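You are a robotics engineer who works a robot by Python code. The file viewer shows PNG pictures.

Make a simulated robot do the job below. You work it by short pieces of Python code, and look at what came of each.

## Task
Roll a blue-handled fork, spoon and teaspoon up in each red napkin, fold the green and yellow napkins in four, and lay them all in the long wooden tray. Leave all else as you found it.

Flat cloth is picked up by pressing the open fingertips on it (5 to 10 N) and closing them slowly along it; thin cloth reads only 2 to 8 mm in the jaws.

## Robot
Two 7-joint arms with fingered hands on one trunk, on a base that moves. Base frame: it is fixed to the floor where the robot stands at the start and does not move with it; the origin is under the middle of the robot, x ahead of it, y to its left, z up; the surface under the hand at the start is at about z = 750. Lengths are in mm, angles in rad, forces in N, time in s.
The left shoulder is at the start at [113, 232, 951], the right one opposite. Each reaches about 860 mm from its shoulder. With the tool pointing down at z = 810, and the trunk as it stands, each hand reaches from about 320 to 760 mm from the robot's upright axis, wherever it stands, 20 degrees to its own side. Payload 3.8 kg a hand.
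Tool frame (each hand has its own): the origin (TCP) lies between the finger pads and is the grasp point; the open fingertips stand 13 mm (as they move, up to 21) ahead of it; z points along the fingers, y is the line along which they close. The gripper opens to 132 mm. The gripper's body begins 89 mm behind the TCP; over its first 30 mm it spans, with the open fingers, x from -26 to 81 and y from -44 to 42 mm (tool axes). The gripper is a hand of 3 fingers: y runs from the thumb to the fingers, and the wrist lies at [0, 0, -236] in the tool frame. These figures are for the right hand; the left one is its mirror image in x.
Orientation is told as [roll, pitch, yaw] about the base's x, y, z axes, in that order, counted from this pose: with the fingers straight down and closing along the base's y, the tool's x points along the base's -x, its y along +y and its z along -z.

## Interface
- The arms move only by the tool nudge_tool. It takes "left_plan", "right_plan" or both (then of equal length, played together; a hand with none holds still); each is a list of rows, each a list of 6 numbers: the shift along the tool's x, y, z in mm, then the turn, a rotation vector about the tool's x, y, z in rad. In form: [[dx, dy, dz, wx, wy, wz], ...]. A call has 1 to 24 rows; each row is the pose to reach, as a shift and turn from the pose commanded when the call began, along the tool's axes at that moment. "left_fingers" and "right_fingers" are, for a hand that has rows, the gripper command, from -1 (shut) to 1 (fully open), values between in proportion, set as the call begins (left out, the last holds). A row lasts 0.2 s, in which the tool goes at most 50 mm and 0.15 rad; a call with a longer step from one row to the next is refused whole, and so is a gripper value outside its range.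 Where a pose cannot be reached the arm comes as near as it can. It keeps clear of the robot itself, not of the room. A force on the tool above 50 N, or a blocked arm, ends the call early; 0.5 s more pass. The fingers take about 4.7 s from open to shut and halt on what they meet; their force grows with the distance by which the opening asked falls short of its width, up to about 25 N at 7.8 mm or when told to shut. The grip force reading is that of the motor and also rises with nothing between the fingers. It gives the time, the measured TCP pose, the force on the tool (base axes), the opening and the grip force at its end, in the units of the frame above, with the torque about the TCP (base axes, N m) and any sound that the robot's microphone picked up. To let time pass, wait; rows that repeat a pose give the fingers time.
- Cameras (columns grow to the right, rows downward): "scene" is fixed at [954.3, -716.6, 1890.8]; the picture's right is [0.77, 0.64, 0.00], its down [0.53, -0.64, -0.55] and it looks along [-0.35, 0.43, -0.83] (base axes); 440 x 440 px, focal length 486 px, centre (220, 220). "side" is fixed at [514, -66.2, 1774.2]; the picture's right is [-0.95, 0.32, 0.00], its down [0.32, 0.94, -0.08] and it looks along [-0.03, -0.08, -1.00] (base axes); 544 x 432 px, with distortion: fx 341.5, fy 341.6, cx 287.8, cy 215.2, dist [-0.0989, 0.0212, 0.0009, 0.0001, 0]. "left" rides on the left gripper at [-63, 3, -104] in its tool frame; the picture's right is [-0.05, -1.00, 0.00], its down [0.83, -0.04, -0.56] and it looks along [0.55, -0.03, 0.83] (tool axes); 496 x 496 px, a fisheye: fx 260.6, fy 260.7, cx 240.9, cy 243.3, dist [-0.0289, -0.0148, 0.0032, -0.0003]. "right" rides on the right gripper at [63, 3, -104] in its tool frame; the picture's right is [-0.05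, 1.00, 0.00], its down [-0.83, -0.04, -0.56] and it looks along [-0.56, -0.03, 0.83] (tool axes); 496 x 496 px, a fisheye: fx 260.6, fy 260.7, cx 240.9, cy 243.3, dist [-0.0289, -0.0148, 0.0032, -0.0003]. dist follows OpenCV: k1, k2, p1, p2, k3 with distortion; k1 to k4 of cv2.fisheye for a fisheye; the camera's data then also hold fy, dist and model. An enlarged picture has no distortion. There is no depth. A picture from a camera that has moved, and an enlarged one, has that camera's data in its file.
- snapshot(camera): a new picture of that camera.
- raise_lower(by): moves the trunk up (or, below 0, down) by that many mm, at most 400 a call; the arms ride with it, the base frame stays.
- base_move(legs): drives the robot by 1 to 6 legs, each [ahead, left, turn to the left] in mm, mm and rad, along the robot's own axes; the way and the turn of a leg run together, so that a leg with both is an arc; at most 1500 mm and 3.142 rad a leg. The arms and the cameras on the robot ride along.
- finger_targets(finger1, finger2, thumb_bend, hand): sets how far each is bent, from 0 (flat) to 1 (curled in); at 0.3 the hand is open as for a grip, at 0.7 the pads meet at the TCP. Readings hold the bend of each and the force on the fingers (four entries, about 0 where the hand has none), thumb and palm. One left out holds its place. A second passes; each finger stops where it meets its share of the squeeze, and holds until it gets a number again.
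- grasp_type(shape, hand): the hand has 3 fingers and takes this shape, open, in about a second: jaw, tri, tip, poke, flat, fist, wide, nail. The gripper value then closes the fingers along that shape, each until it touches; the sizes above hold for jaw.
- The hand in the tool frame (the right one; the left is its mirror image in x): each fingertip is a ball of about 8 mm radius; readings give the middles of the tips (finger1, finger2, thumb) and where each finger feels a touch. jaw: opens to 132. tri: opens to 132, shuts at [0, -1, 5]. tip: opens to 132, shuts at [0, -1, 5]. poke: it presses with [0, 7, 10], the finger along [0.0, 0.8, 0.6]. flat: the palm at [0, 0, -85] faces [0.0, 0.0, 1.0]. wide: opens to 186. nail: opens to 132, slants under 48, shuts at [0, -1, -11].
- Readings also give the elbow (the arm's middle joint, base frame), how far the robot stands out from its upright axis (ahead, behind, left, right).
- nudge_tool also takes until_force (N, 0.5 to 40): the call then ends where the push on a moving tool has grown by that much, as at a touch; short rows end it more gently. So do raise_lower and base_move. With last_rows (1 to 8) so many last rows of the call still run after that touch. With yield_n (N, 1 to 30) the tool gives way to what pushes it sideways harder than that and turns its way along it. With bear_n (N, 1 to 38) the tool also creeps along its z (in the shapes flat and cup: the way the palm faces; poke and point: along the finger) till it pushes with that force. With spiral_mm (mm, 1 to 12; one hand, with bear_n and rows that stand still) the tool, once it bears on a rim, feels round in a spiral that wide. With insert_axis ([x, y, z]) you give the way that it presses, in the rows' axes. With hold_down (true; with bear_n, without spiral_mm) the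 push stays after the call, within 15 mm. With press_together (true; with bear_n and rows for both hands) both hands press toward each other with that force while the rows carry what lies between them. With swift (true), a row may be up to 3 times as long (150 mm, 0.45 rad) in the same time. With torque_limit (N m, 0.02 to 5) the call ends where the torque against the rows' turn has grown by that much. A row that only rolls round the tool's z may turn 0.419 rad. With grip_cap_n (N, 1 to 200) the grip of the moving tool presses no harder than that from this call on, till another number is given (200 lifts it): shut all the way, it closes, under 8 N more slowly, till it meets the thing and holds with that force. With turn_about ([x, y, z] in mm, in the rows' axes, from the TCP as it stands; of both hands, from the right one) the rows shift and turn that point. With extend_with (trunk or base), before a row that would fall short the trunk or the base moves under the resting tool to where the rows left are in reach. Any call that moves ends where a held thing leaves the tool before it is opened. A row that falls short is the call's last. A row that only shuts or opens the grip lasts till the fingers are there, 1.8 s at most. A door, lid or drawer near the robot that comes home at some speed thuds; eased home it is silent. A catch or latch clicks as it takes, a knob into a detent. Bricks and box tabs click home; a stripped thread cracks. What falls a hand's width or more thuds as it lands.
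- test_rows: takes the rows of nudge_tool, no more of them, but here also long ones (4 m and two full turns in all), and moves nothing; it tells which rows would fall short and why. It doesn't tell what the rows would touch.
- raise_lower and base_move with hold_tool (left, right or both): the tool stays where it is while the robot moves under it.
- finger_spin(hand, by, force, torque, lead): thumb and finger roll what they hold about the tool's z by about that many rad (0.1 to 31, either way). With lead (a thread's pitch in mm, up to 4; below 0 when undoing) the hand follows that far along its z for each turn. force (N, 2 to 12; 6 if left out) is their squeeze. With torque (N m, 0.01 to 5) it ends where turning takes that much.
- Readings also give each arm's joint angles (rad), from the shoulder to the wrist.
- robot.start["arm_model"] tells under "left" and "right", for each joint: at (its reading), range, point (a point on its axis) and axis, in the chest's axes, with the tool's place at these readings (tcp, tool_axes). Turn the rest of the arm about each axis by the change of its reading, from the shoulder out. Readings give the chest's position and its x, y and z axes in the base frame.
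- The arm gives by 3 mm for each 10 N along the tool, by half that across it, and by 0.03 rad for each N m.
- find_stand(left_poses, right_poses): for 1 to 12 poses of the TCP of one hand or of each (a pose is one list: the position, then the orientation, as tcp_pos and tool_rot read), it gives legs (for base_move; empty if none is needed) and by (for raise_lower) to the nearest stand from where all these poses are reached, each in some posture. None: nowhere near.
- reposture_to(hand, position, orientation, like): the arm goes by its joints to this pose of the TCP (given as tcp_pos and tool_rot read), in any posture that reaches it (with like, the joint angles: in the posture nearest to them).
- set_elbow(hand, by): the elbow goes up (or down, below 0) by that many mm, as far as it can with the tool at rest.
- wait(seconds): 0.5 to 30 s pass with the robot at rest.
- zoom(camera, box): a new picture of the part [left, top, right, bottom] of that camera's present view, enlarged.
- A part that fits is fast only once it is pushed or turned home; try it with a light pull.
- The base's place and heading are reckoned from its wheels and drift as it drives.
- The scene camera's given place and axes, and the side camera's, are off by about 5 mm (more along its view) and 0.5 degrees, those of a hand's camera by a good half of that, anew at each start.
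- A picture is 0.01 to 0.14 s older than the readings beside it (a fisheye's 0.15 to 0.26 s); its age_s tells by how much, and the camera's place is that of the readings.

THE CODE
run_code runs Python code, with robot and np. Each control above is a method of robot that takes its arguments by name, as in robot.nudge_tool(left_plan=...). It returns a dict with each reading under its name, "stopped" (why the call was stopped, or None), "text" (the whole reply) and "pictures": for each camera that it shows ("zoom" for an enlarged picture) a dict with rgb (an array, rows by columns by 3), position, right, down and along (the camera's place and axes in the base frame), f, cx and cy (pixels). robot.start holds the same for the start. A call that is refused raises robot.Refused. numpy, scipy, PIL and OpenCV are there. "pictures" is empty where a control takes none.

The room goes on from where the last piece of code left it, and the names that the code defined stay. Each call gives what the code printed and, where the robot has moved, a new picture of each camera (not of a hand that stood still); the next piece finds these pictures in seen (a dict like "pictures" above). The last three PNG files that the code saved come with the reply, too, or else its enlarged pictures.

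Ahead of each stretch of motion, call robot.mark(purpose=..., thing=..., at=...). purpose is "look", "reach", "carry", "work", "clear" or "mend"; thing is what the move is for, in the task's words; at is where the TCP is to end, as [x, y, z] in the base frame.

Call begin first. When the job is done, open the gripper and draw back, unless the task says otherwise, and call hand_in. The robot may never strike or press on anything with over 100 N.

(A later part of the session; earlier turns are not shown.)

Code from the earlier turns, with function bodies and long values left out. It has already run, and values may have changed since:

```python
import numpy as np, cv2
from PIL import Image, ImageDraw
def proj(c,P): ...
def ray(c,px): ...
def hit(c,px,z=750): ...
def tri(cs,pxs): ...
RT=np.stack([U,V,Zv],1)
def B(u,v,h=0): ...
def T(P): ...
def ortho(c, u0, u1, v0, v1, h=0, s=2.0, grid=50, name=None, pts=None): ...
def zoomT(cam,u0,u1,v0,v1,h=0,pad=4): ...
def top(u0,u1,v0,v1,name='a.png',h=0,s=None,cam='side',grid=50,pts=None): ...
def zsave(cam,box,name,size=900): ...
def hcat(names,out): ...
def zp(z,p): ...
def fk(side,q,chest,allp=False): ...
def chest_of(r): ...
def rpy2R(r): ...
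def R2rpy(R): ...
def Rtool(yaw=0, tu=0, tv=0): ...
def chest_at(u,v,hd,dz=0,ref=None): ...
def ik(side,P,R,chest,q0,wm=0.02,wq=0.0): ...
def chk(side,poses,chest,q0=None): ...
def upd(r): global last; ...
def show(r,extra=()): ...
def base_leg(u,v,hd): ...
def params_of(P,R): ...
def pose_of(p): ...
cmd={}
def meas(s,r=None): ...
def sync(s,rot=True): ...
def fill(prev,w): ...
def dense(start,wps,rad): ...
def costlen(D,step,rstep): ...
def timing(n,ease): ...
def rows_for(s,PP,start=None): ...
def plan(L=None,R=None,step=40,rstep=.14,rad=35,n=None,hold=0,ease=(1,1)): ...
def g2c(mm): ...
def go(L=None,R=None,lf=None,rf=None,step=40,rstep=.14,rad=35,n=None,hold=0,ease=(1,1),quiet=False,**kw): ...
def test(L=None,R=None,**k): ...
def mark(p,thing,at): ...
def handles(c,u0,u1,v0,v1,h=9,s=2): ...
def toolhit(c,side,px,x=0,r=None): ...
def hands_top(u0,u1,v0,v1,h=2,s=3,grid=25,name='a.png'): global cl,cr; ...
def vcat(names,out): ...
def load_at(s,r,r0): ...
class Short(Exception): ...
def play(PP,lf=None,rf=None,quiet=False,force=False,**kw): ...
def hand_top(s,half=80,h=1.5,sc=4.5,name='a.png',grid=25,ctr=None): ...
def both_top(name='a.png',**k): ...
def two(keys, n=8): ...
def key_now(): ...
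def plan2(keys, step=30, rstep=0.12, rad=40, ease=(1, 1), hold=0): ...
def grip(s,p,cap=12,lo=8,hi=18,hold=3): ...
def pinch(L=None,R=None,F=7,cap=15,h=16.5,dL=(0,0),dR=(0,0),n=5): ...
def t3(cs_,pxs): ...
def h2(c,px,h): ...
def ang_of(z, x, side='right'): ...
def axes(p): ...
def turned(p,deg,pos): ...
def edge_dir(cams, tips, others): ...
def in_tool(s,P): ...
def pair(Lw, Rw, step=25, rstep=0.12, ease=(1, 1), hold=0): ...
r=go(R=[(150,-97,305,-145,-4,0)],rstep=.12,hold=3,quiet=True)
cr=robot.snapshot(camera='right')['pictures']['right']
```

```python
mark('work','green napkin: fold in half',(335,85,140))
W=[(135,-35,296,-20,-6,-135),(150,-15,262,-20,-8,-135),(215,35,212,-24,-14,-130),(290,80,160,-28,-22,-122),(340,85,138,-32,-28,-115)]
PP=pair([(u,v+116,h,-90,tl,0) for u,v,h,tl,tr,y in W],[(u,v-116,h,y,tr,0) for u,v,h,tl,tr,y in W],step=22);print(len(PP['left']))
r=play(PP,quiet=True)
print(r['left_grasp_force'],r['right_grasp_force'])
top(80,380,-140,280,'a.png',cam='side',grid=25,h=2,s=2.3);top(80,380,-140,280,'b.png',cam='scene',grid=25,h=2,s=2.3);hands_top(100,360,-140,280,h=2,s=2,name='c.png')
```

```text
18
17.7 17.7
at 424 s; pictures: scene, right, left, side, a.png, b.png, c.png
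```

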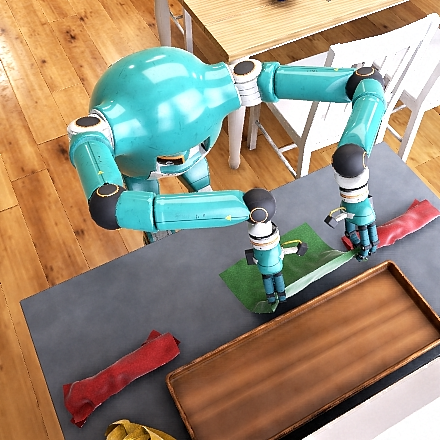

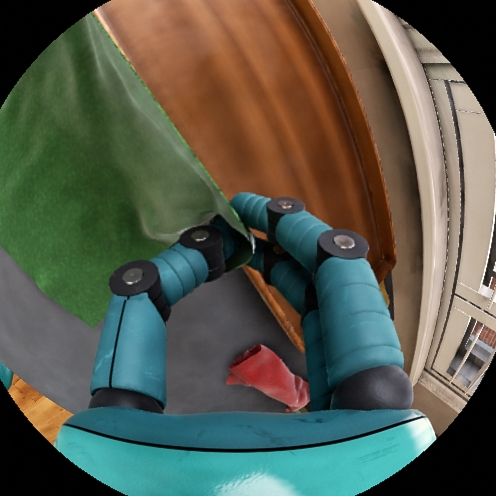

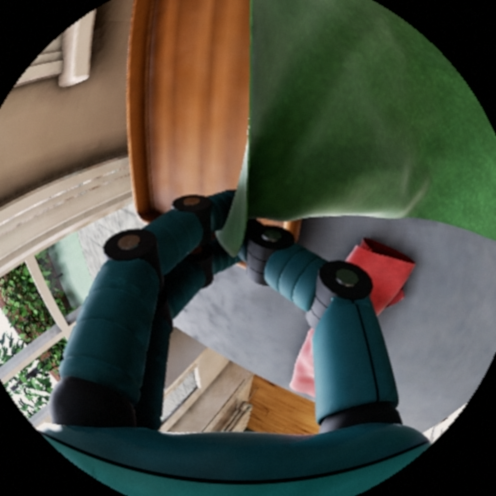

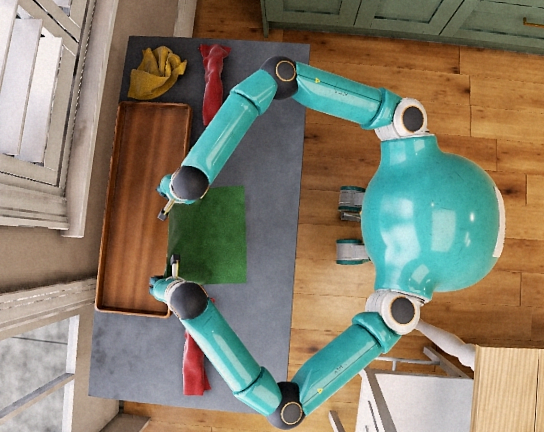

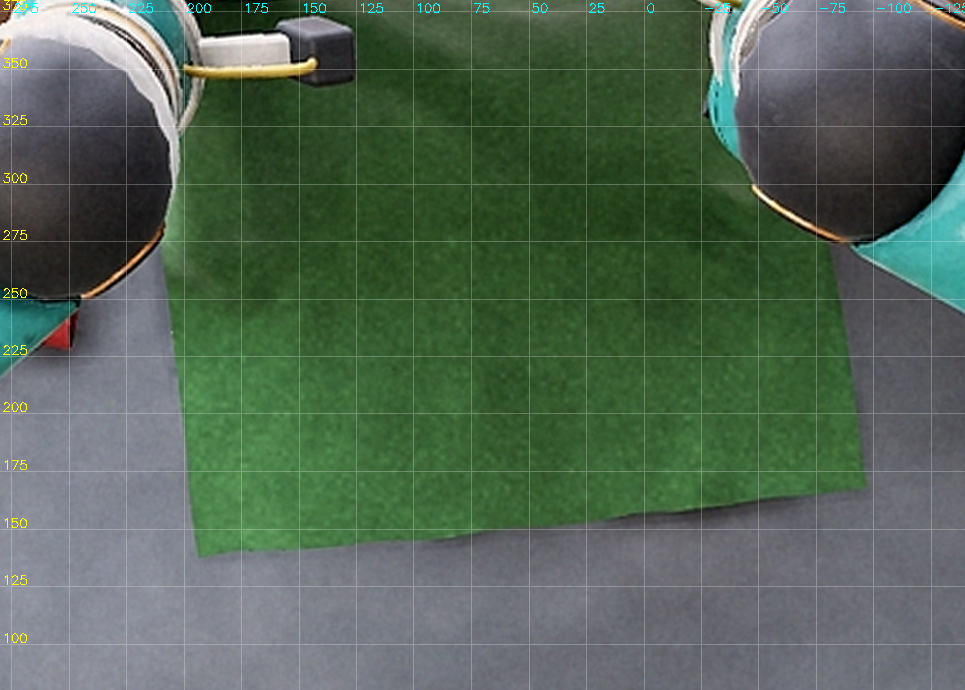

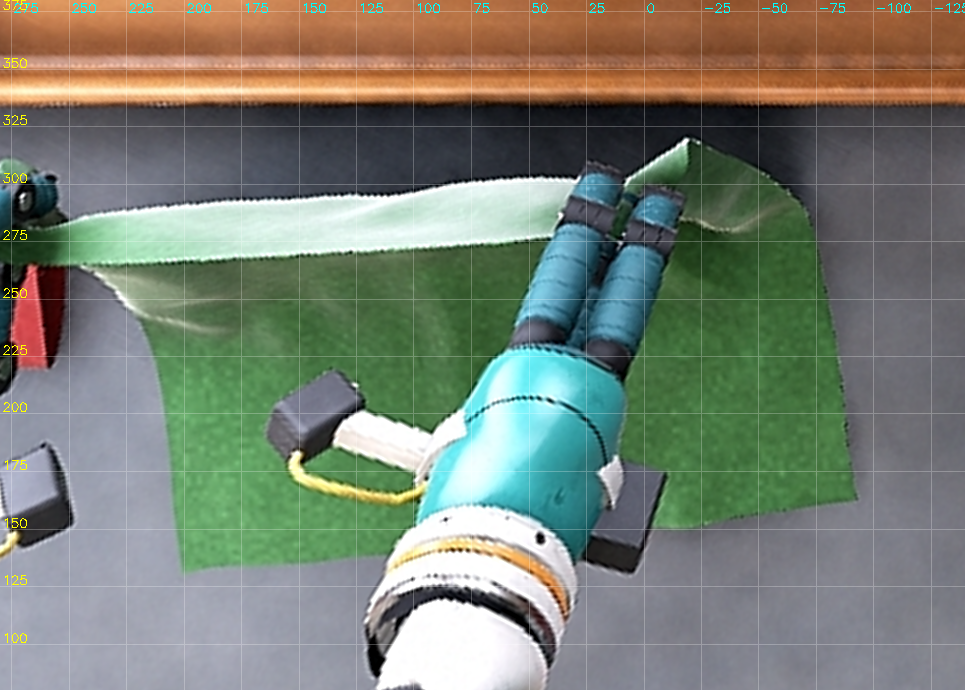

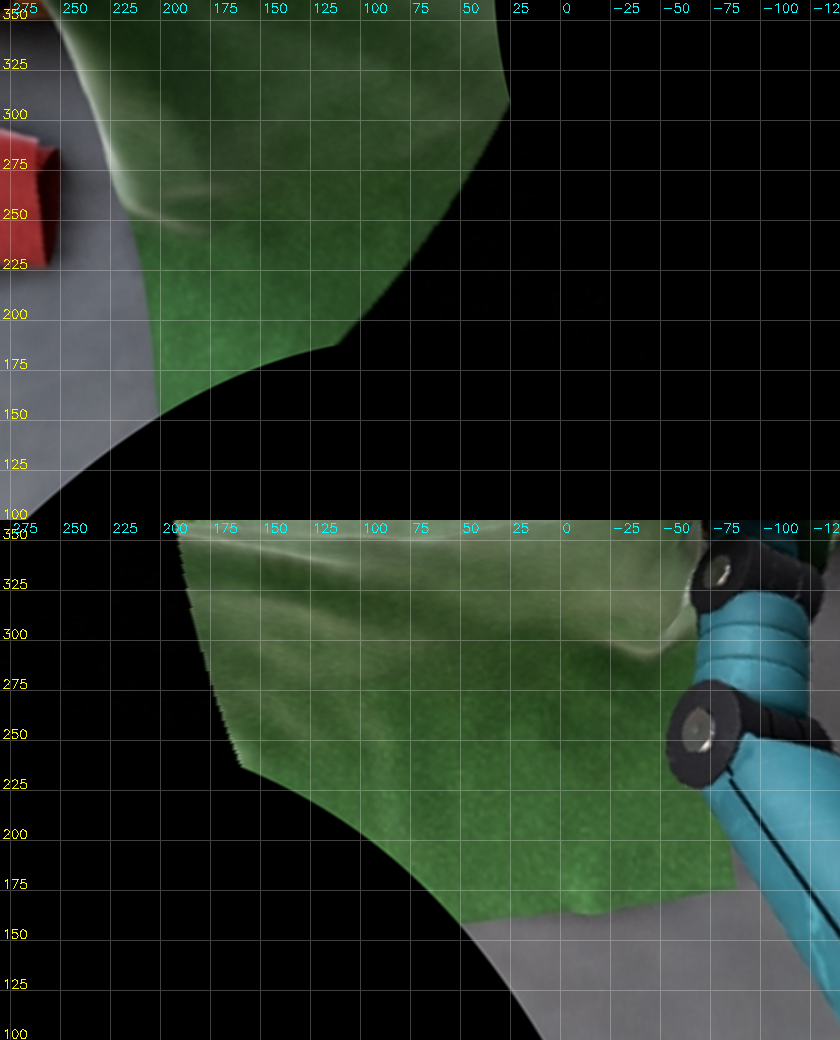

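```python
mark('work','green napkin: fold in half',(186,54,25))
W=[(310,76,120,3),(255,63,93,6),(208,56,52,6.5),(188,54,27,6.5)]
def two_at(u,v,h,rot,d=116):
    o=np.array([-np.sin(np.radians(rot)),np.cos(np.radians(rot))])*d
    return (u+o[0],v+o[1],h),(u-o[0],v-o[1],h)
Ls=[two_at(*w)[0]+(-90+w[3],-32,0) for w in W];Rs=[two_at(*w)[1]+(-118+w[3],-30,0) for w in W]
PP=pair(Ls,Rs,step=15);print(len(PP['left']))
r=play(PP,quiet=True)
print(r['left_grasp_force'],r['right_grasp_force'],meas('left'),meas('right'))
top(80,380,-140,280,'b.png',cam='scene',grid=25,h=4,s=2.3);hands_top(100,360,-140,280,h=4,s=2,name='c.png')
```

```text
15
18.0 17.9 [174.6 169.   27.6 -83.5 -31.8  -0. ] [ 203.3  -62.1   27.9 -111.   -29.8   -0.3]
at 428 s; pictures: scene, right, left, side, b.png, c.png
```

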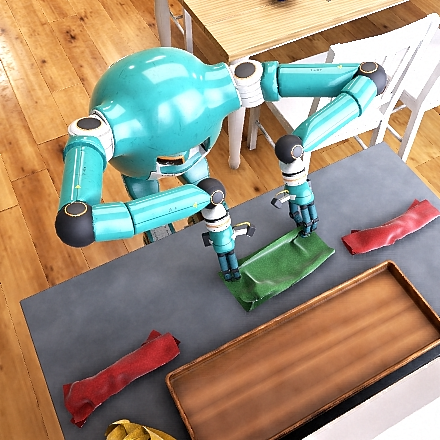

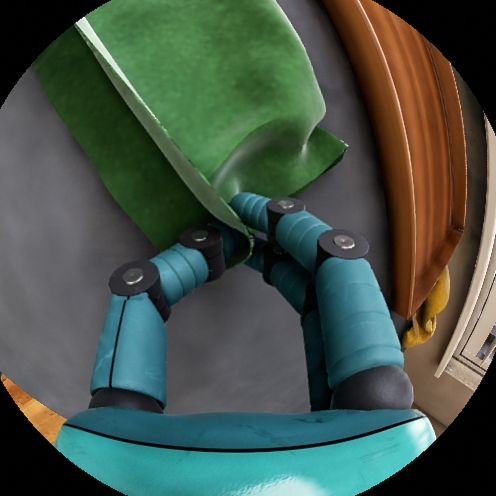

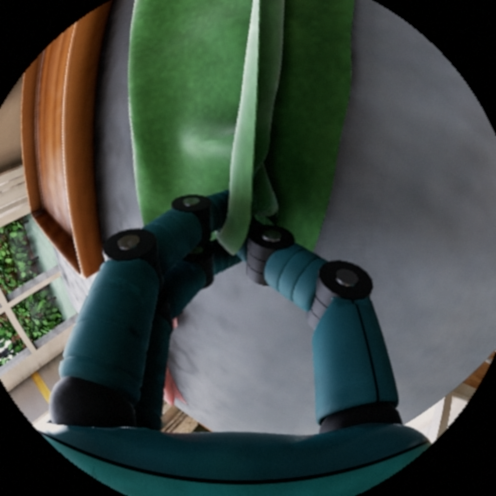

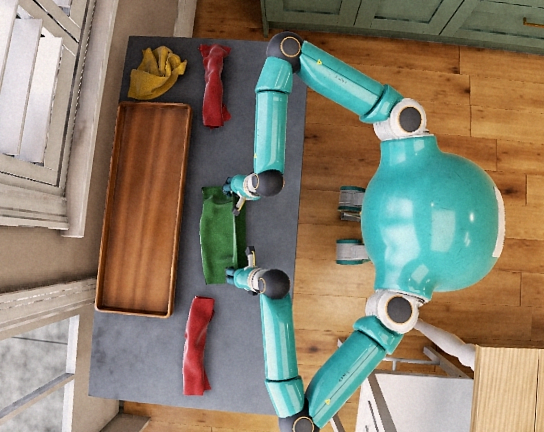

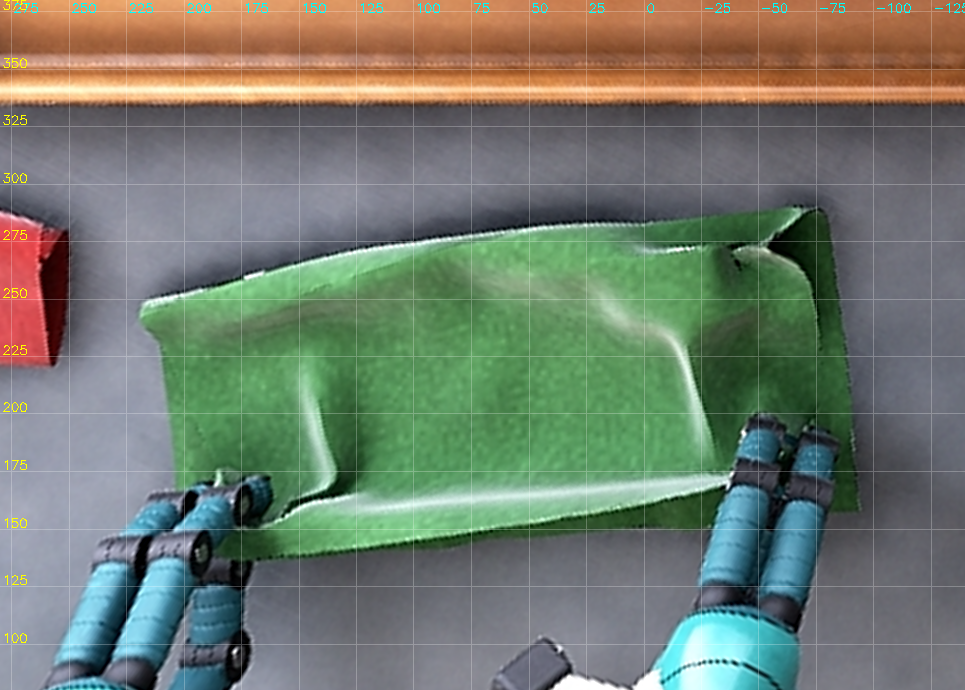

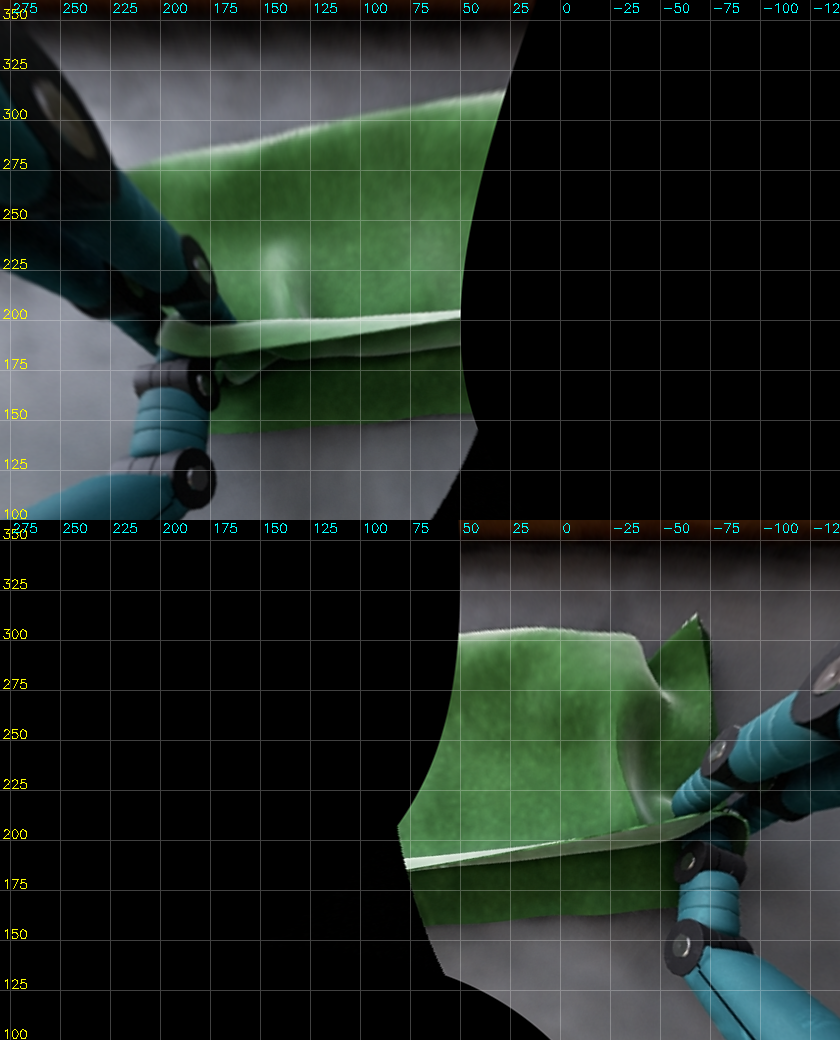

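```python
mark('clear','green napkin',(120,54,110))
L0=cmd['left'].copy();R0_=cmd['right'].copy()
r=go(L=[L0+[-3,0,2,0,-3,0]],R=[R0_+[-3,0,2,0,-3,0]],lf=22,rf=22,n=2,hold=2,quiet=True)
r=go(L=[L0+[-32,8,12,0,-3,0],L0+[-50,25,60,0,10,0],(120,215,120,-90,-10,0)],R=[R0_+[-32,-8,12,0,-3,0],R0_+[-50,-25,60,10,10,0],(150,-130,120,-95,-10,0)],step=20,rad=15,quiet=True)
top(80,380,-140,280,'a.png',cam='side',grid=25,h=4,s=2.3);top(80,380,-140,280,'b.png',cam='scene',grid=25,h=4,s=2.3)
```

```text
at 431 s; pictures: scene, right, left, side, a.png, b.png
```

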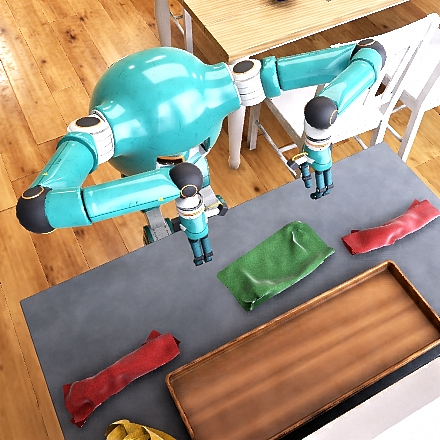

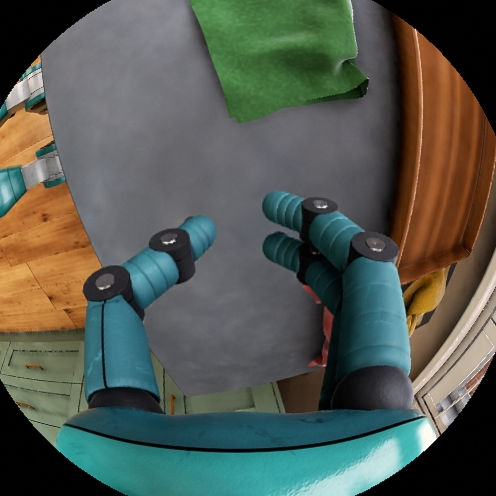

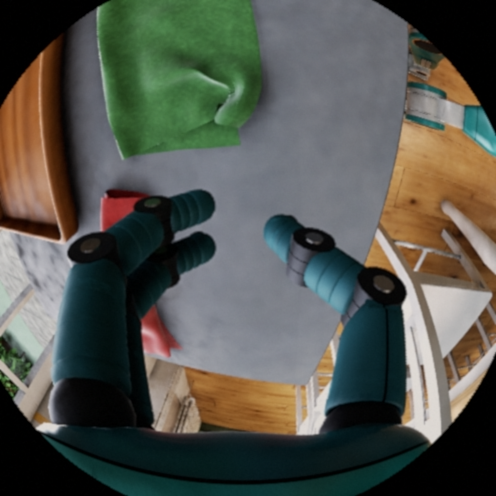

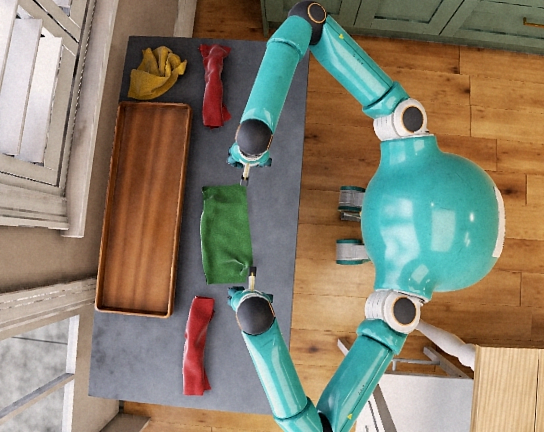

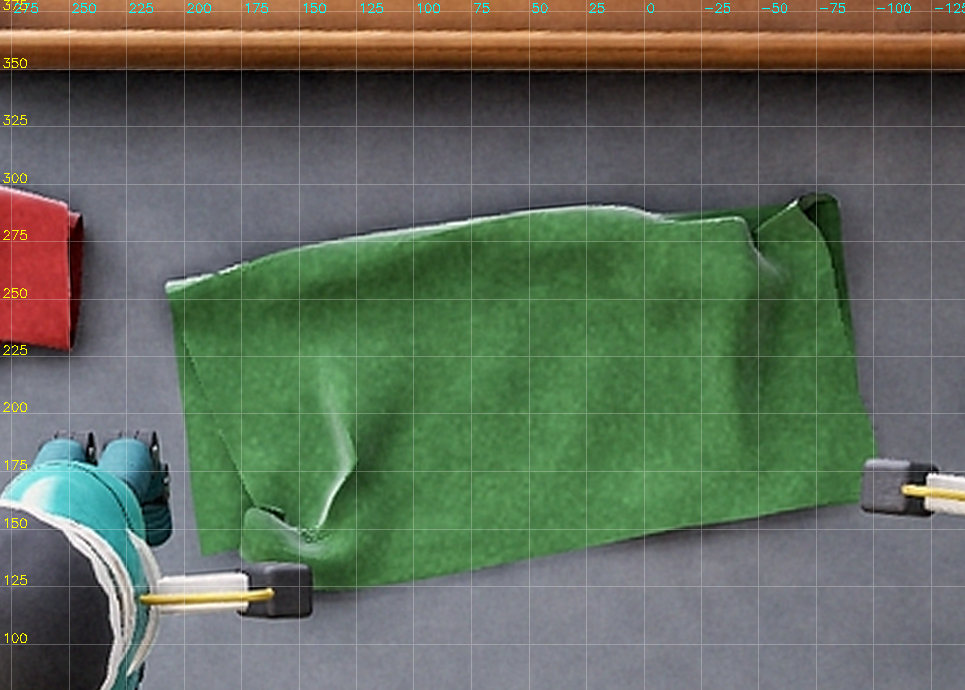

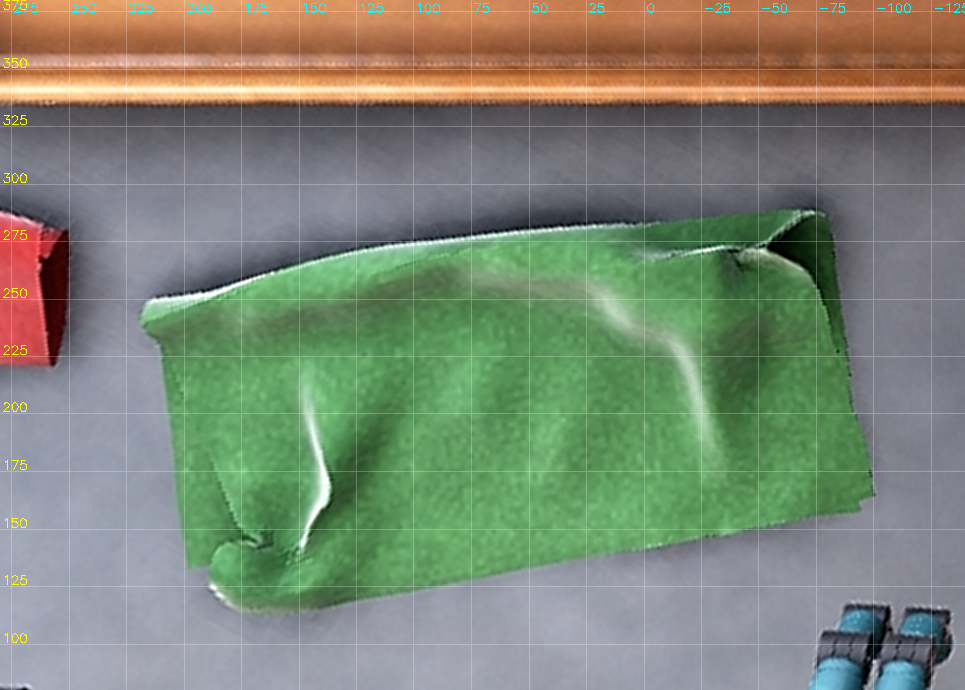

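```python
g1=zsave('scene',[272,212,322,262],'a.png',800)
g2=zsave('left',[170,50,280,160],'b.png',900)
top(370,600,-570,-330,'c.png',cam='side',grid=25,h=10,s=4)
```

```text
at 431 s; pictures: a.png, b.png, c.png
```

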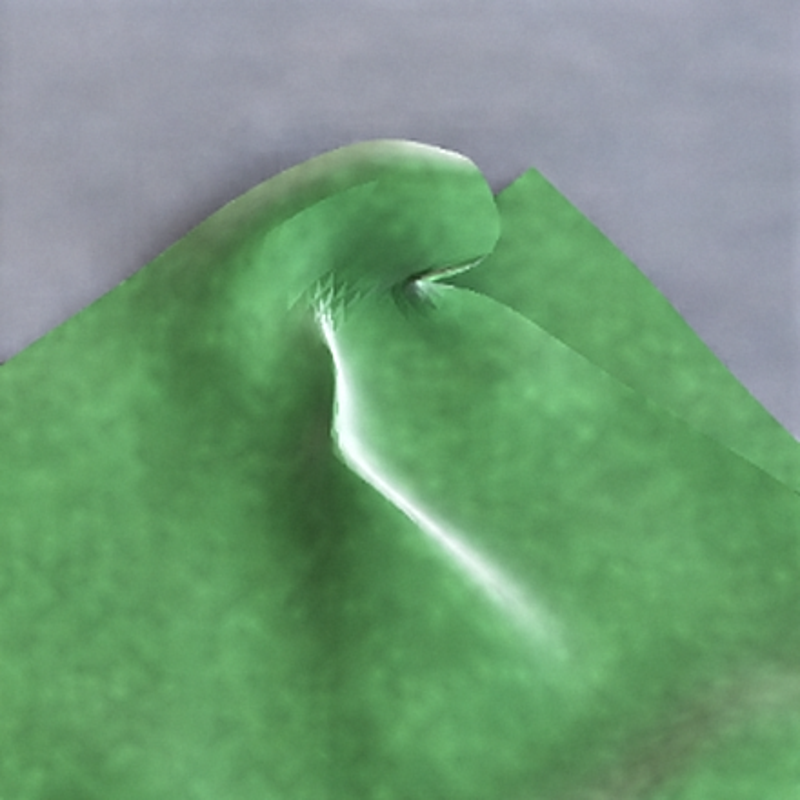

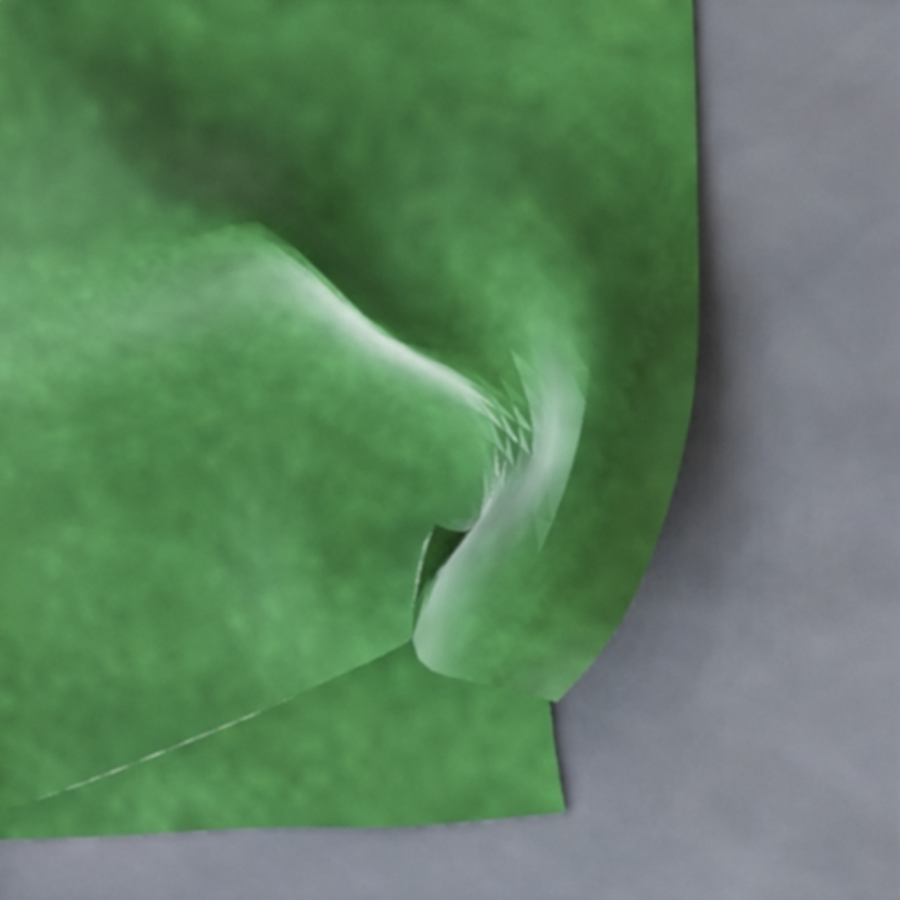

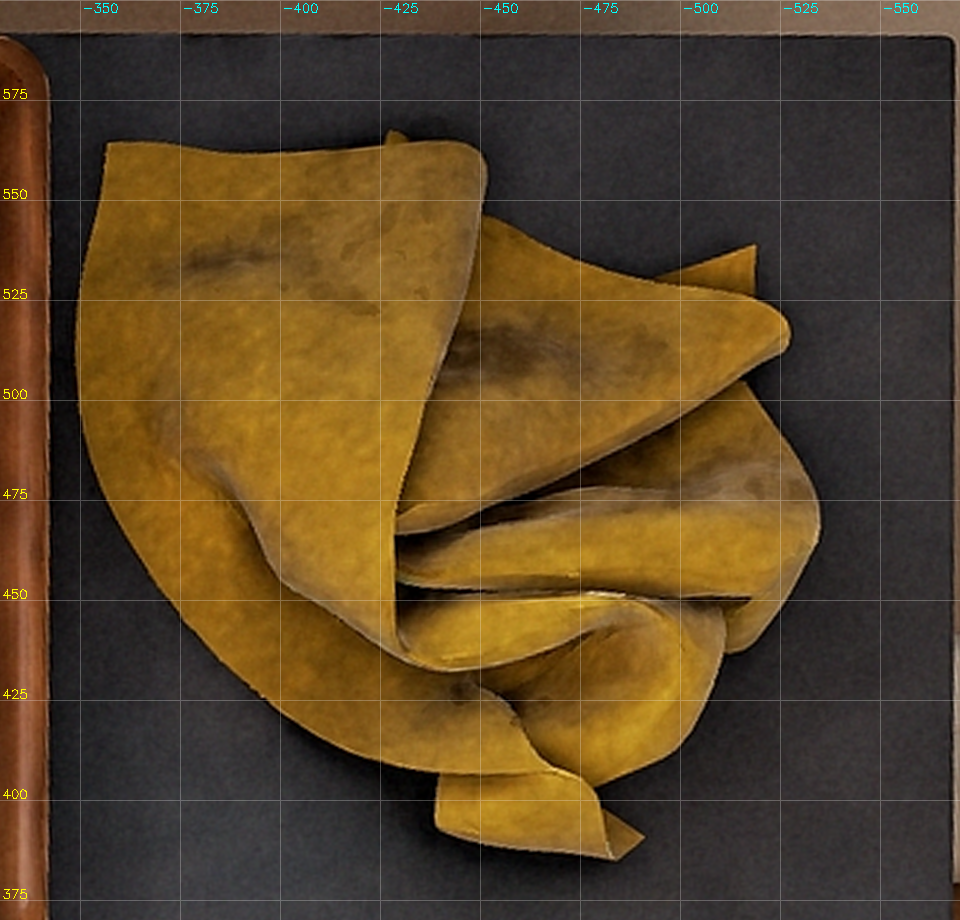

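```python
mark('reach','corner of the yellow napkin',(395,-485,20))
r=upd(robot.base_move(legs=[base_leg(-280,-230,0)]));print(r['stopped'])
sync('left');sync('right');print(cmd)
r=go(R=[(385,-490,105,-90,-12,0)],rf=28,step=35,quiet=True)
cr=robot.snapshot(camera='right')['pictures']['right'];Image.fromarray(cr['rgb']).resize((992,992),Image.BICUBIC).save('a.png');cr['k']=2
y1=zsave('scene',[85,400,175,440],'b.png',1100)
```

```text
None
{'left': array([186.4,   3. , 119.9, -90.1,  -9.9,   0.1]), 'right': array([ 220.5, -342.8,  121.3,  -94.1,   -9.7,    0.2])}
at 436 s; pictures: scene, right, left, side, a.png, b.png
```

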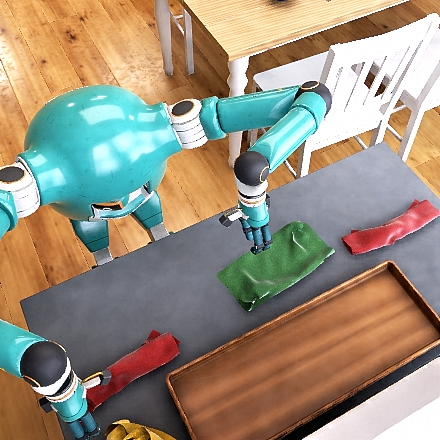

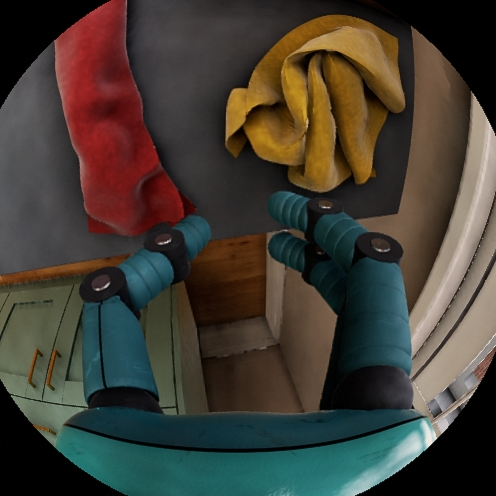

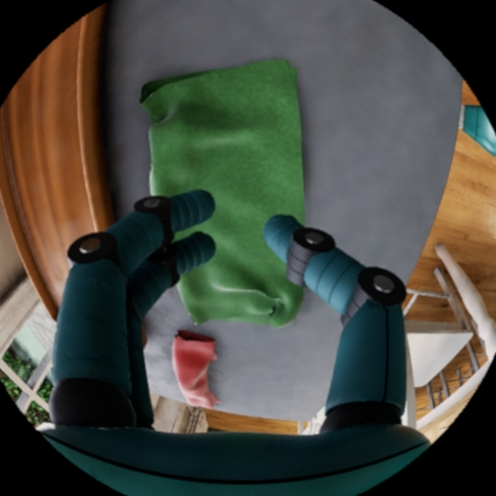

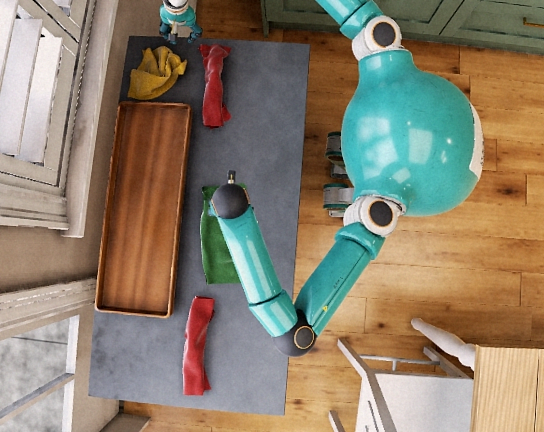

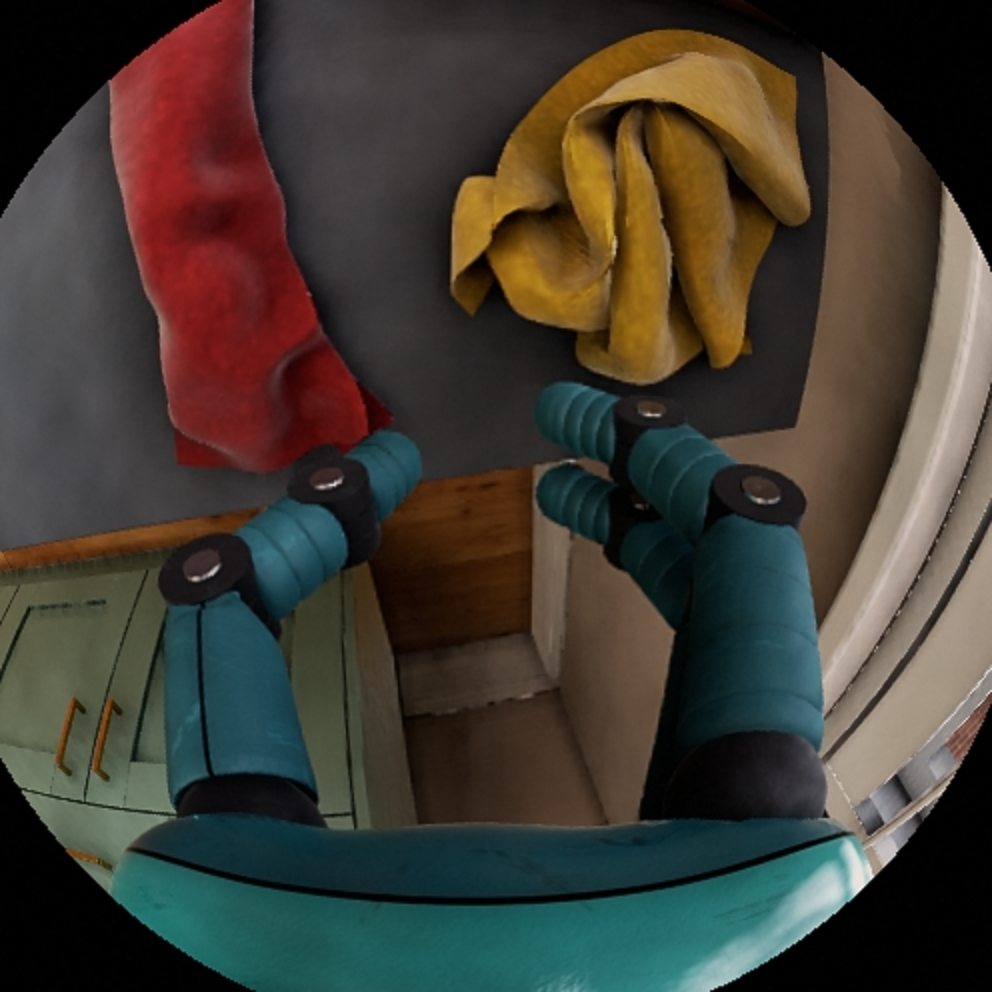

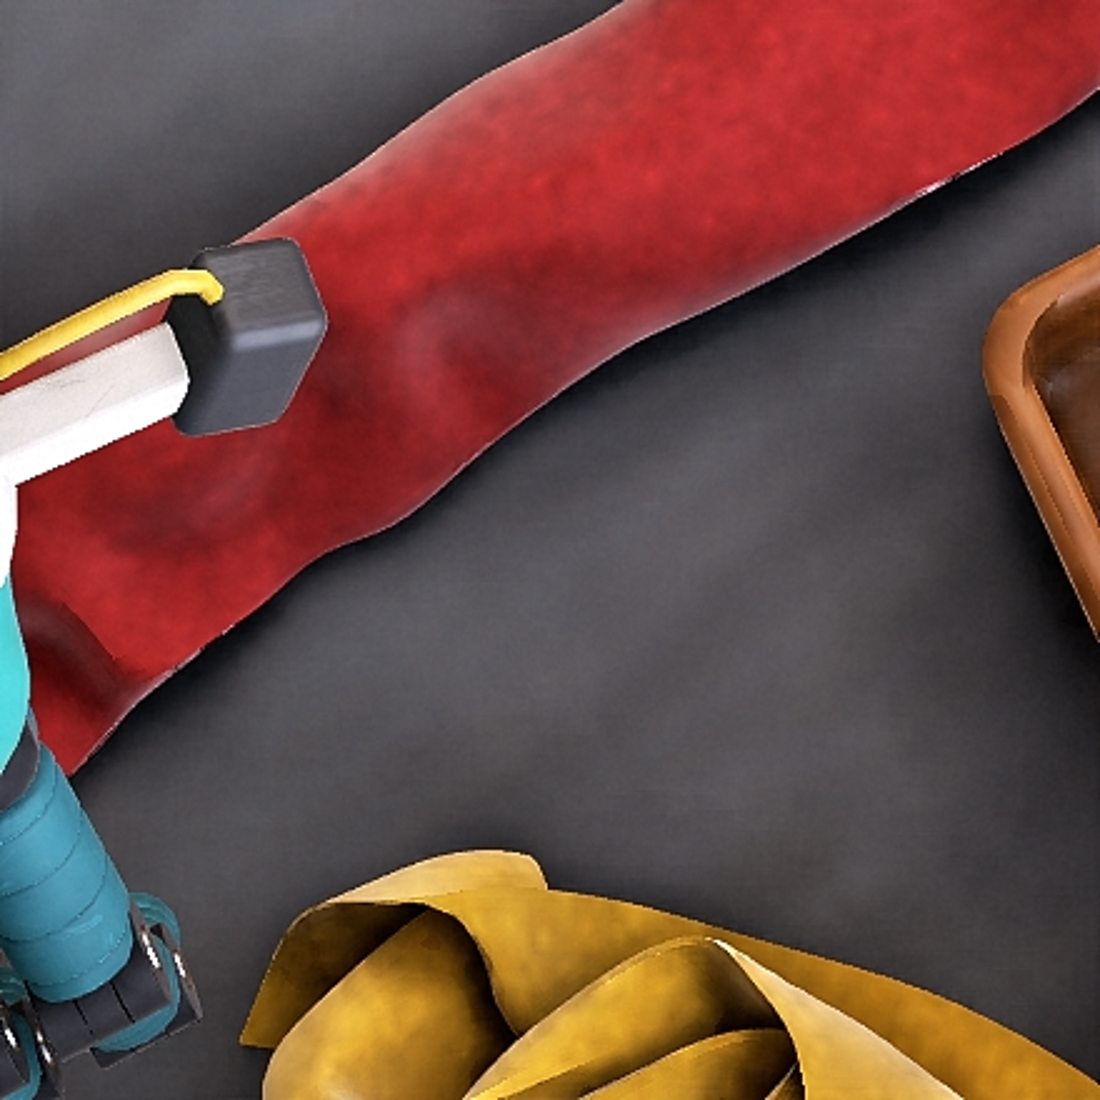

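```python
y2=zsave('right',[205,75,295,165],'a.png',900)
y3=zsave('side',[160,50,196,86],'c.png',800)
y1=zsave('scene',[98,412,138,440],'b.png',900)
```

```text
at 436 s; pictures: a.png, c.png, b.png
```

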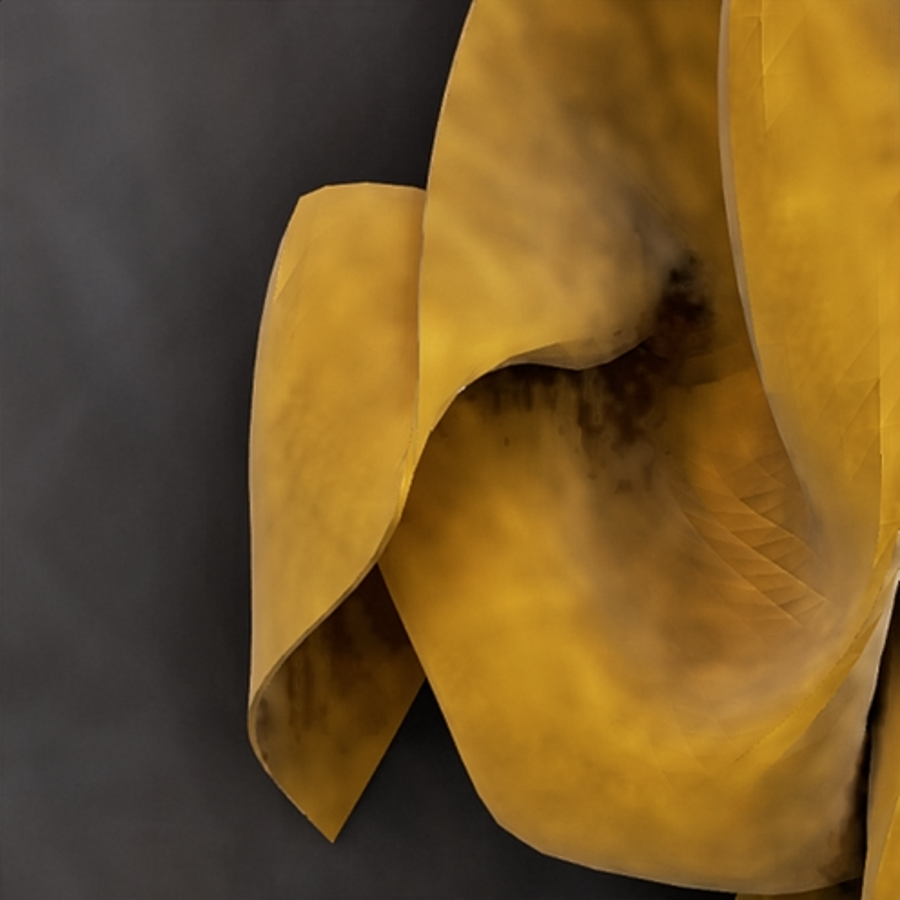

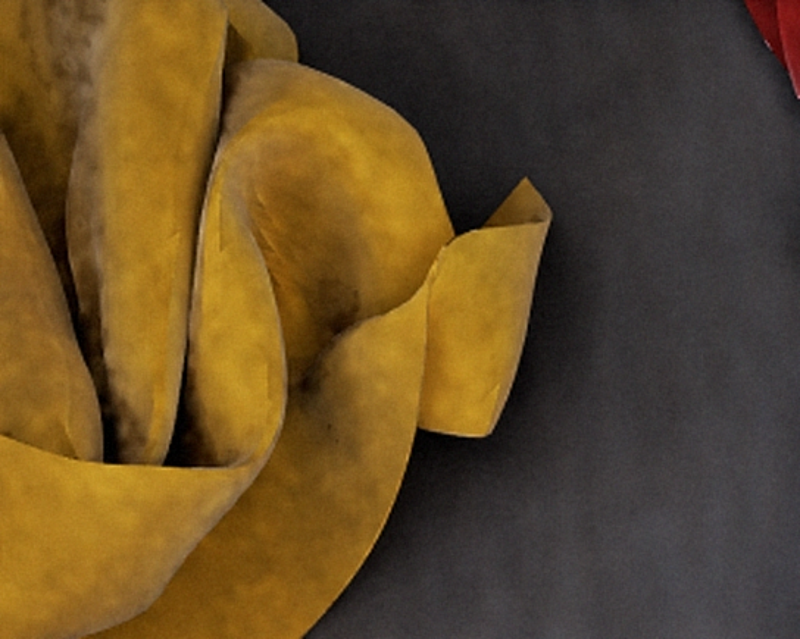

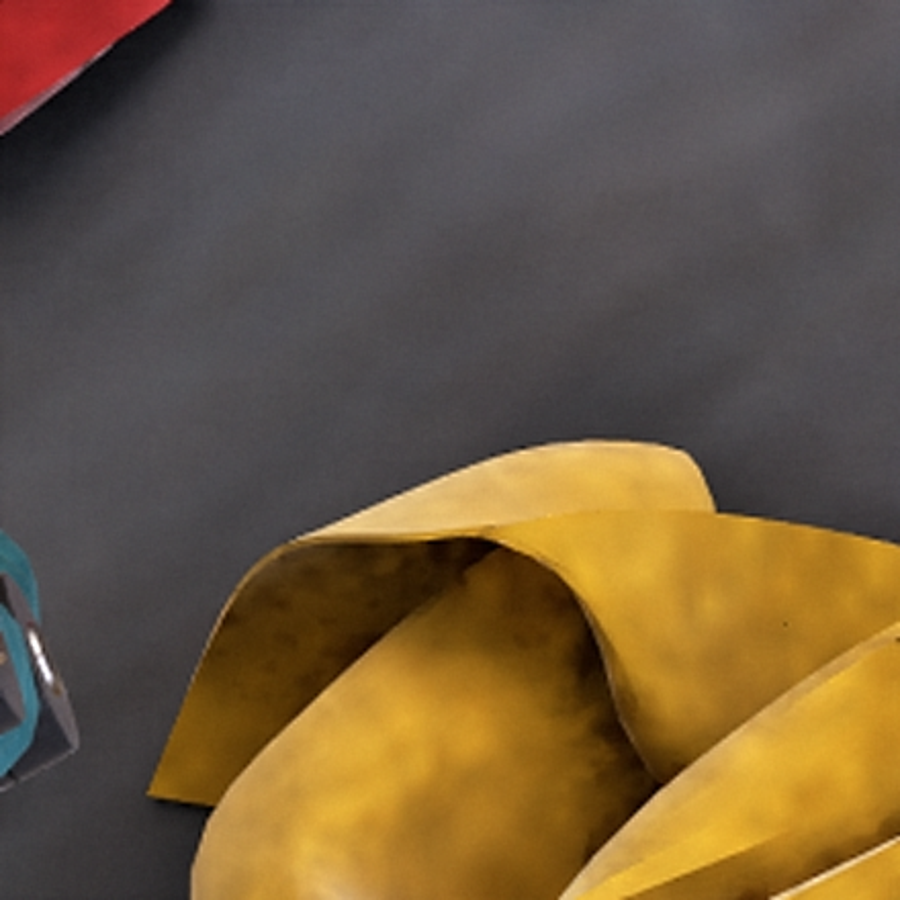

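```python
for n,a,b,c in [('tip',(333,841),(526,178),(148,795)),('wall top end',(253,700),(549,218),(300,541)),('junction',(408,480),(443,248),(490,528)),('tube far end',(300,197),(491,435),(690,452))]:
    print(n,t3([y2,y3,y1],[a,b,c]),t3([y2,y1],[a,c]),h2(y2,a,2))
for px in [(425,680),(500,822),(380,565)]: print(px,h2(y2,px,2),h2(y2,px,10))
ortho(cr,370,450,-530,-430,2,9,10,'a.png');
```

```text
tip (array([ 395.4, -488.3,   10.5]), array([8.9, 5.3, 4.2])) (array([ 398.2, -485.2,   20.8]), array([6.1, 6.1])) [ 403.1 -484.2    2. ]
wall top end (array([ 384.7, -468.2,   31. ]), array([8.3, 7.5, 1. ])) (array([ 389. , -464.2,   46. ]), array([3.5, 3.5])) [ 395.7 -469.3    2. ]
junction (array([ 396. , -449.9,   52.4]), array([7.1, 7.4, 1.6])) (array([ 399.6, -447.2,   61.4]), array([3., 3.])) [ 412.7 -450.5    2. ]
tube far end (array([ 393.2, -431.1,   25.3]), array([7.2, 6. , 2.5])) (array([ 396.8, -430. ,   43.6]), array([2.6, 2.6])) [ 403.6 -427.1    2. ]
(425, 680) [ 413.8 -469.     2. ] [ 412.  -467.4   10. ]
(500, 822) [ 421.6 -484.1    2. ] [ 419.5 -482.    10. ]
(380, 565) [ 409.5 -457.8    2. ] [ 407.9 -456.7   10. ]
at 436 s; pictures: a.png
```

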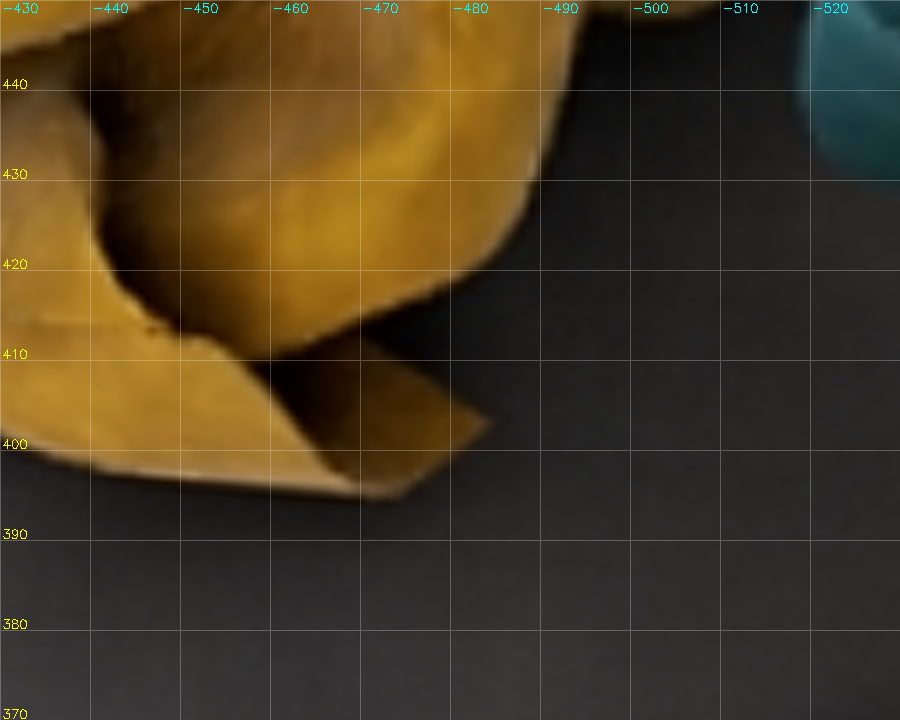

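```python
ref=h2(y2,(333,841),2);OFF={'side':ref-h2(y3,(526,178),2),'scene':ref-h2(y1,(148,795),2)};print(OFF)
def shifted(c,name):
    d=dict(c);d['position']=np.array(c['position'])+RT@OFF[name];return d
for n,a,b,c in [('tip',(333,841),(526,178),(148,795)),('wall top end',(253,700),(549,218),(300,541)),('junction',(408,480),(443,248),(490,528)),('tube far end',(300,197),(491,435),(690,452))]:
    print(n,t3([y2,shifted(y3,'side'),shifted(y1,'scene')],[a,b,c]))
print(t3([y2,shifted(y3,'side')],[(500,822),(418,130)]))
# check with the tray's corner and the table's corner
ortho(cr,330,620,-600,-320,1,3,25,'a.png');top(330,620,-600,-320,'b.png',cam='side',grid=25,h=1,s=3)
```

```text
{'side': array([ 9.4, 11.2,  0. ]), 'scene': array([11.7,  9. ,  0. ])}
tip (array([ 403.1, -484.1,    2.2]), array([0. , 0.1, 0. ]))
wall top end (array([ 392.3, -463.9,   22.1]), array([1.5, 2.3, 3.2]))
junction (array([ 404.2, -445.7,   41. ]), array([0.7, 2.5, 3.3]))
tube far end (array([ 401.3, -426.4,   13.1]), array([0.8, 0.5, 1. ]))
(array([ 414.5, -477. ,   29.1]), array([0.2, 0.2]))
at 436 s; pictures: a.png, b.png
```

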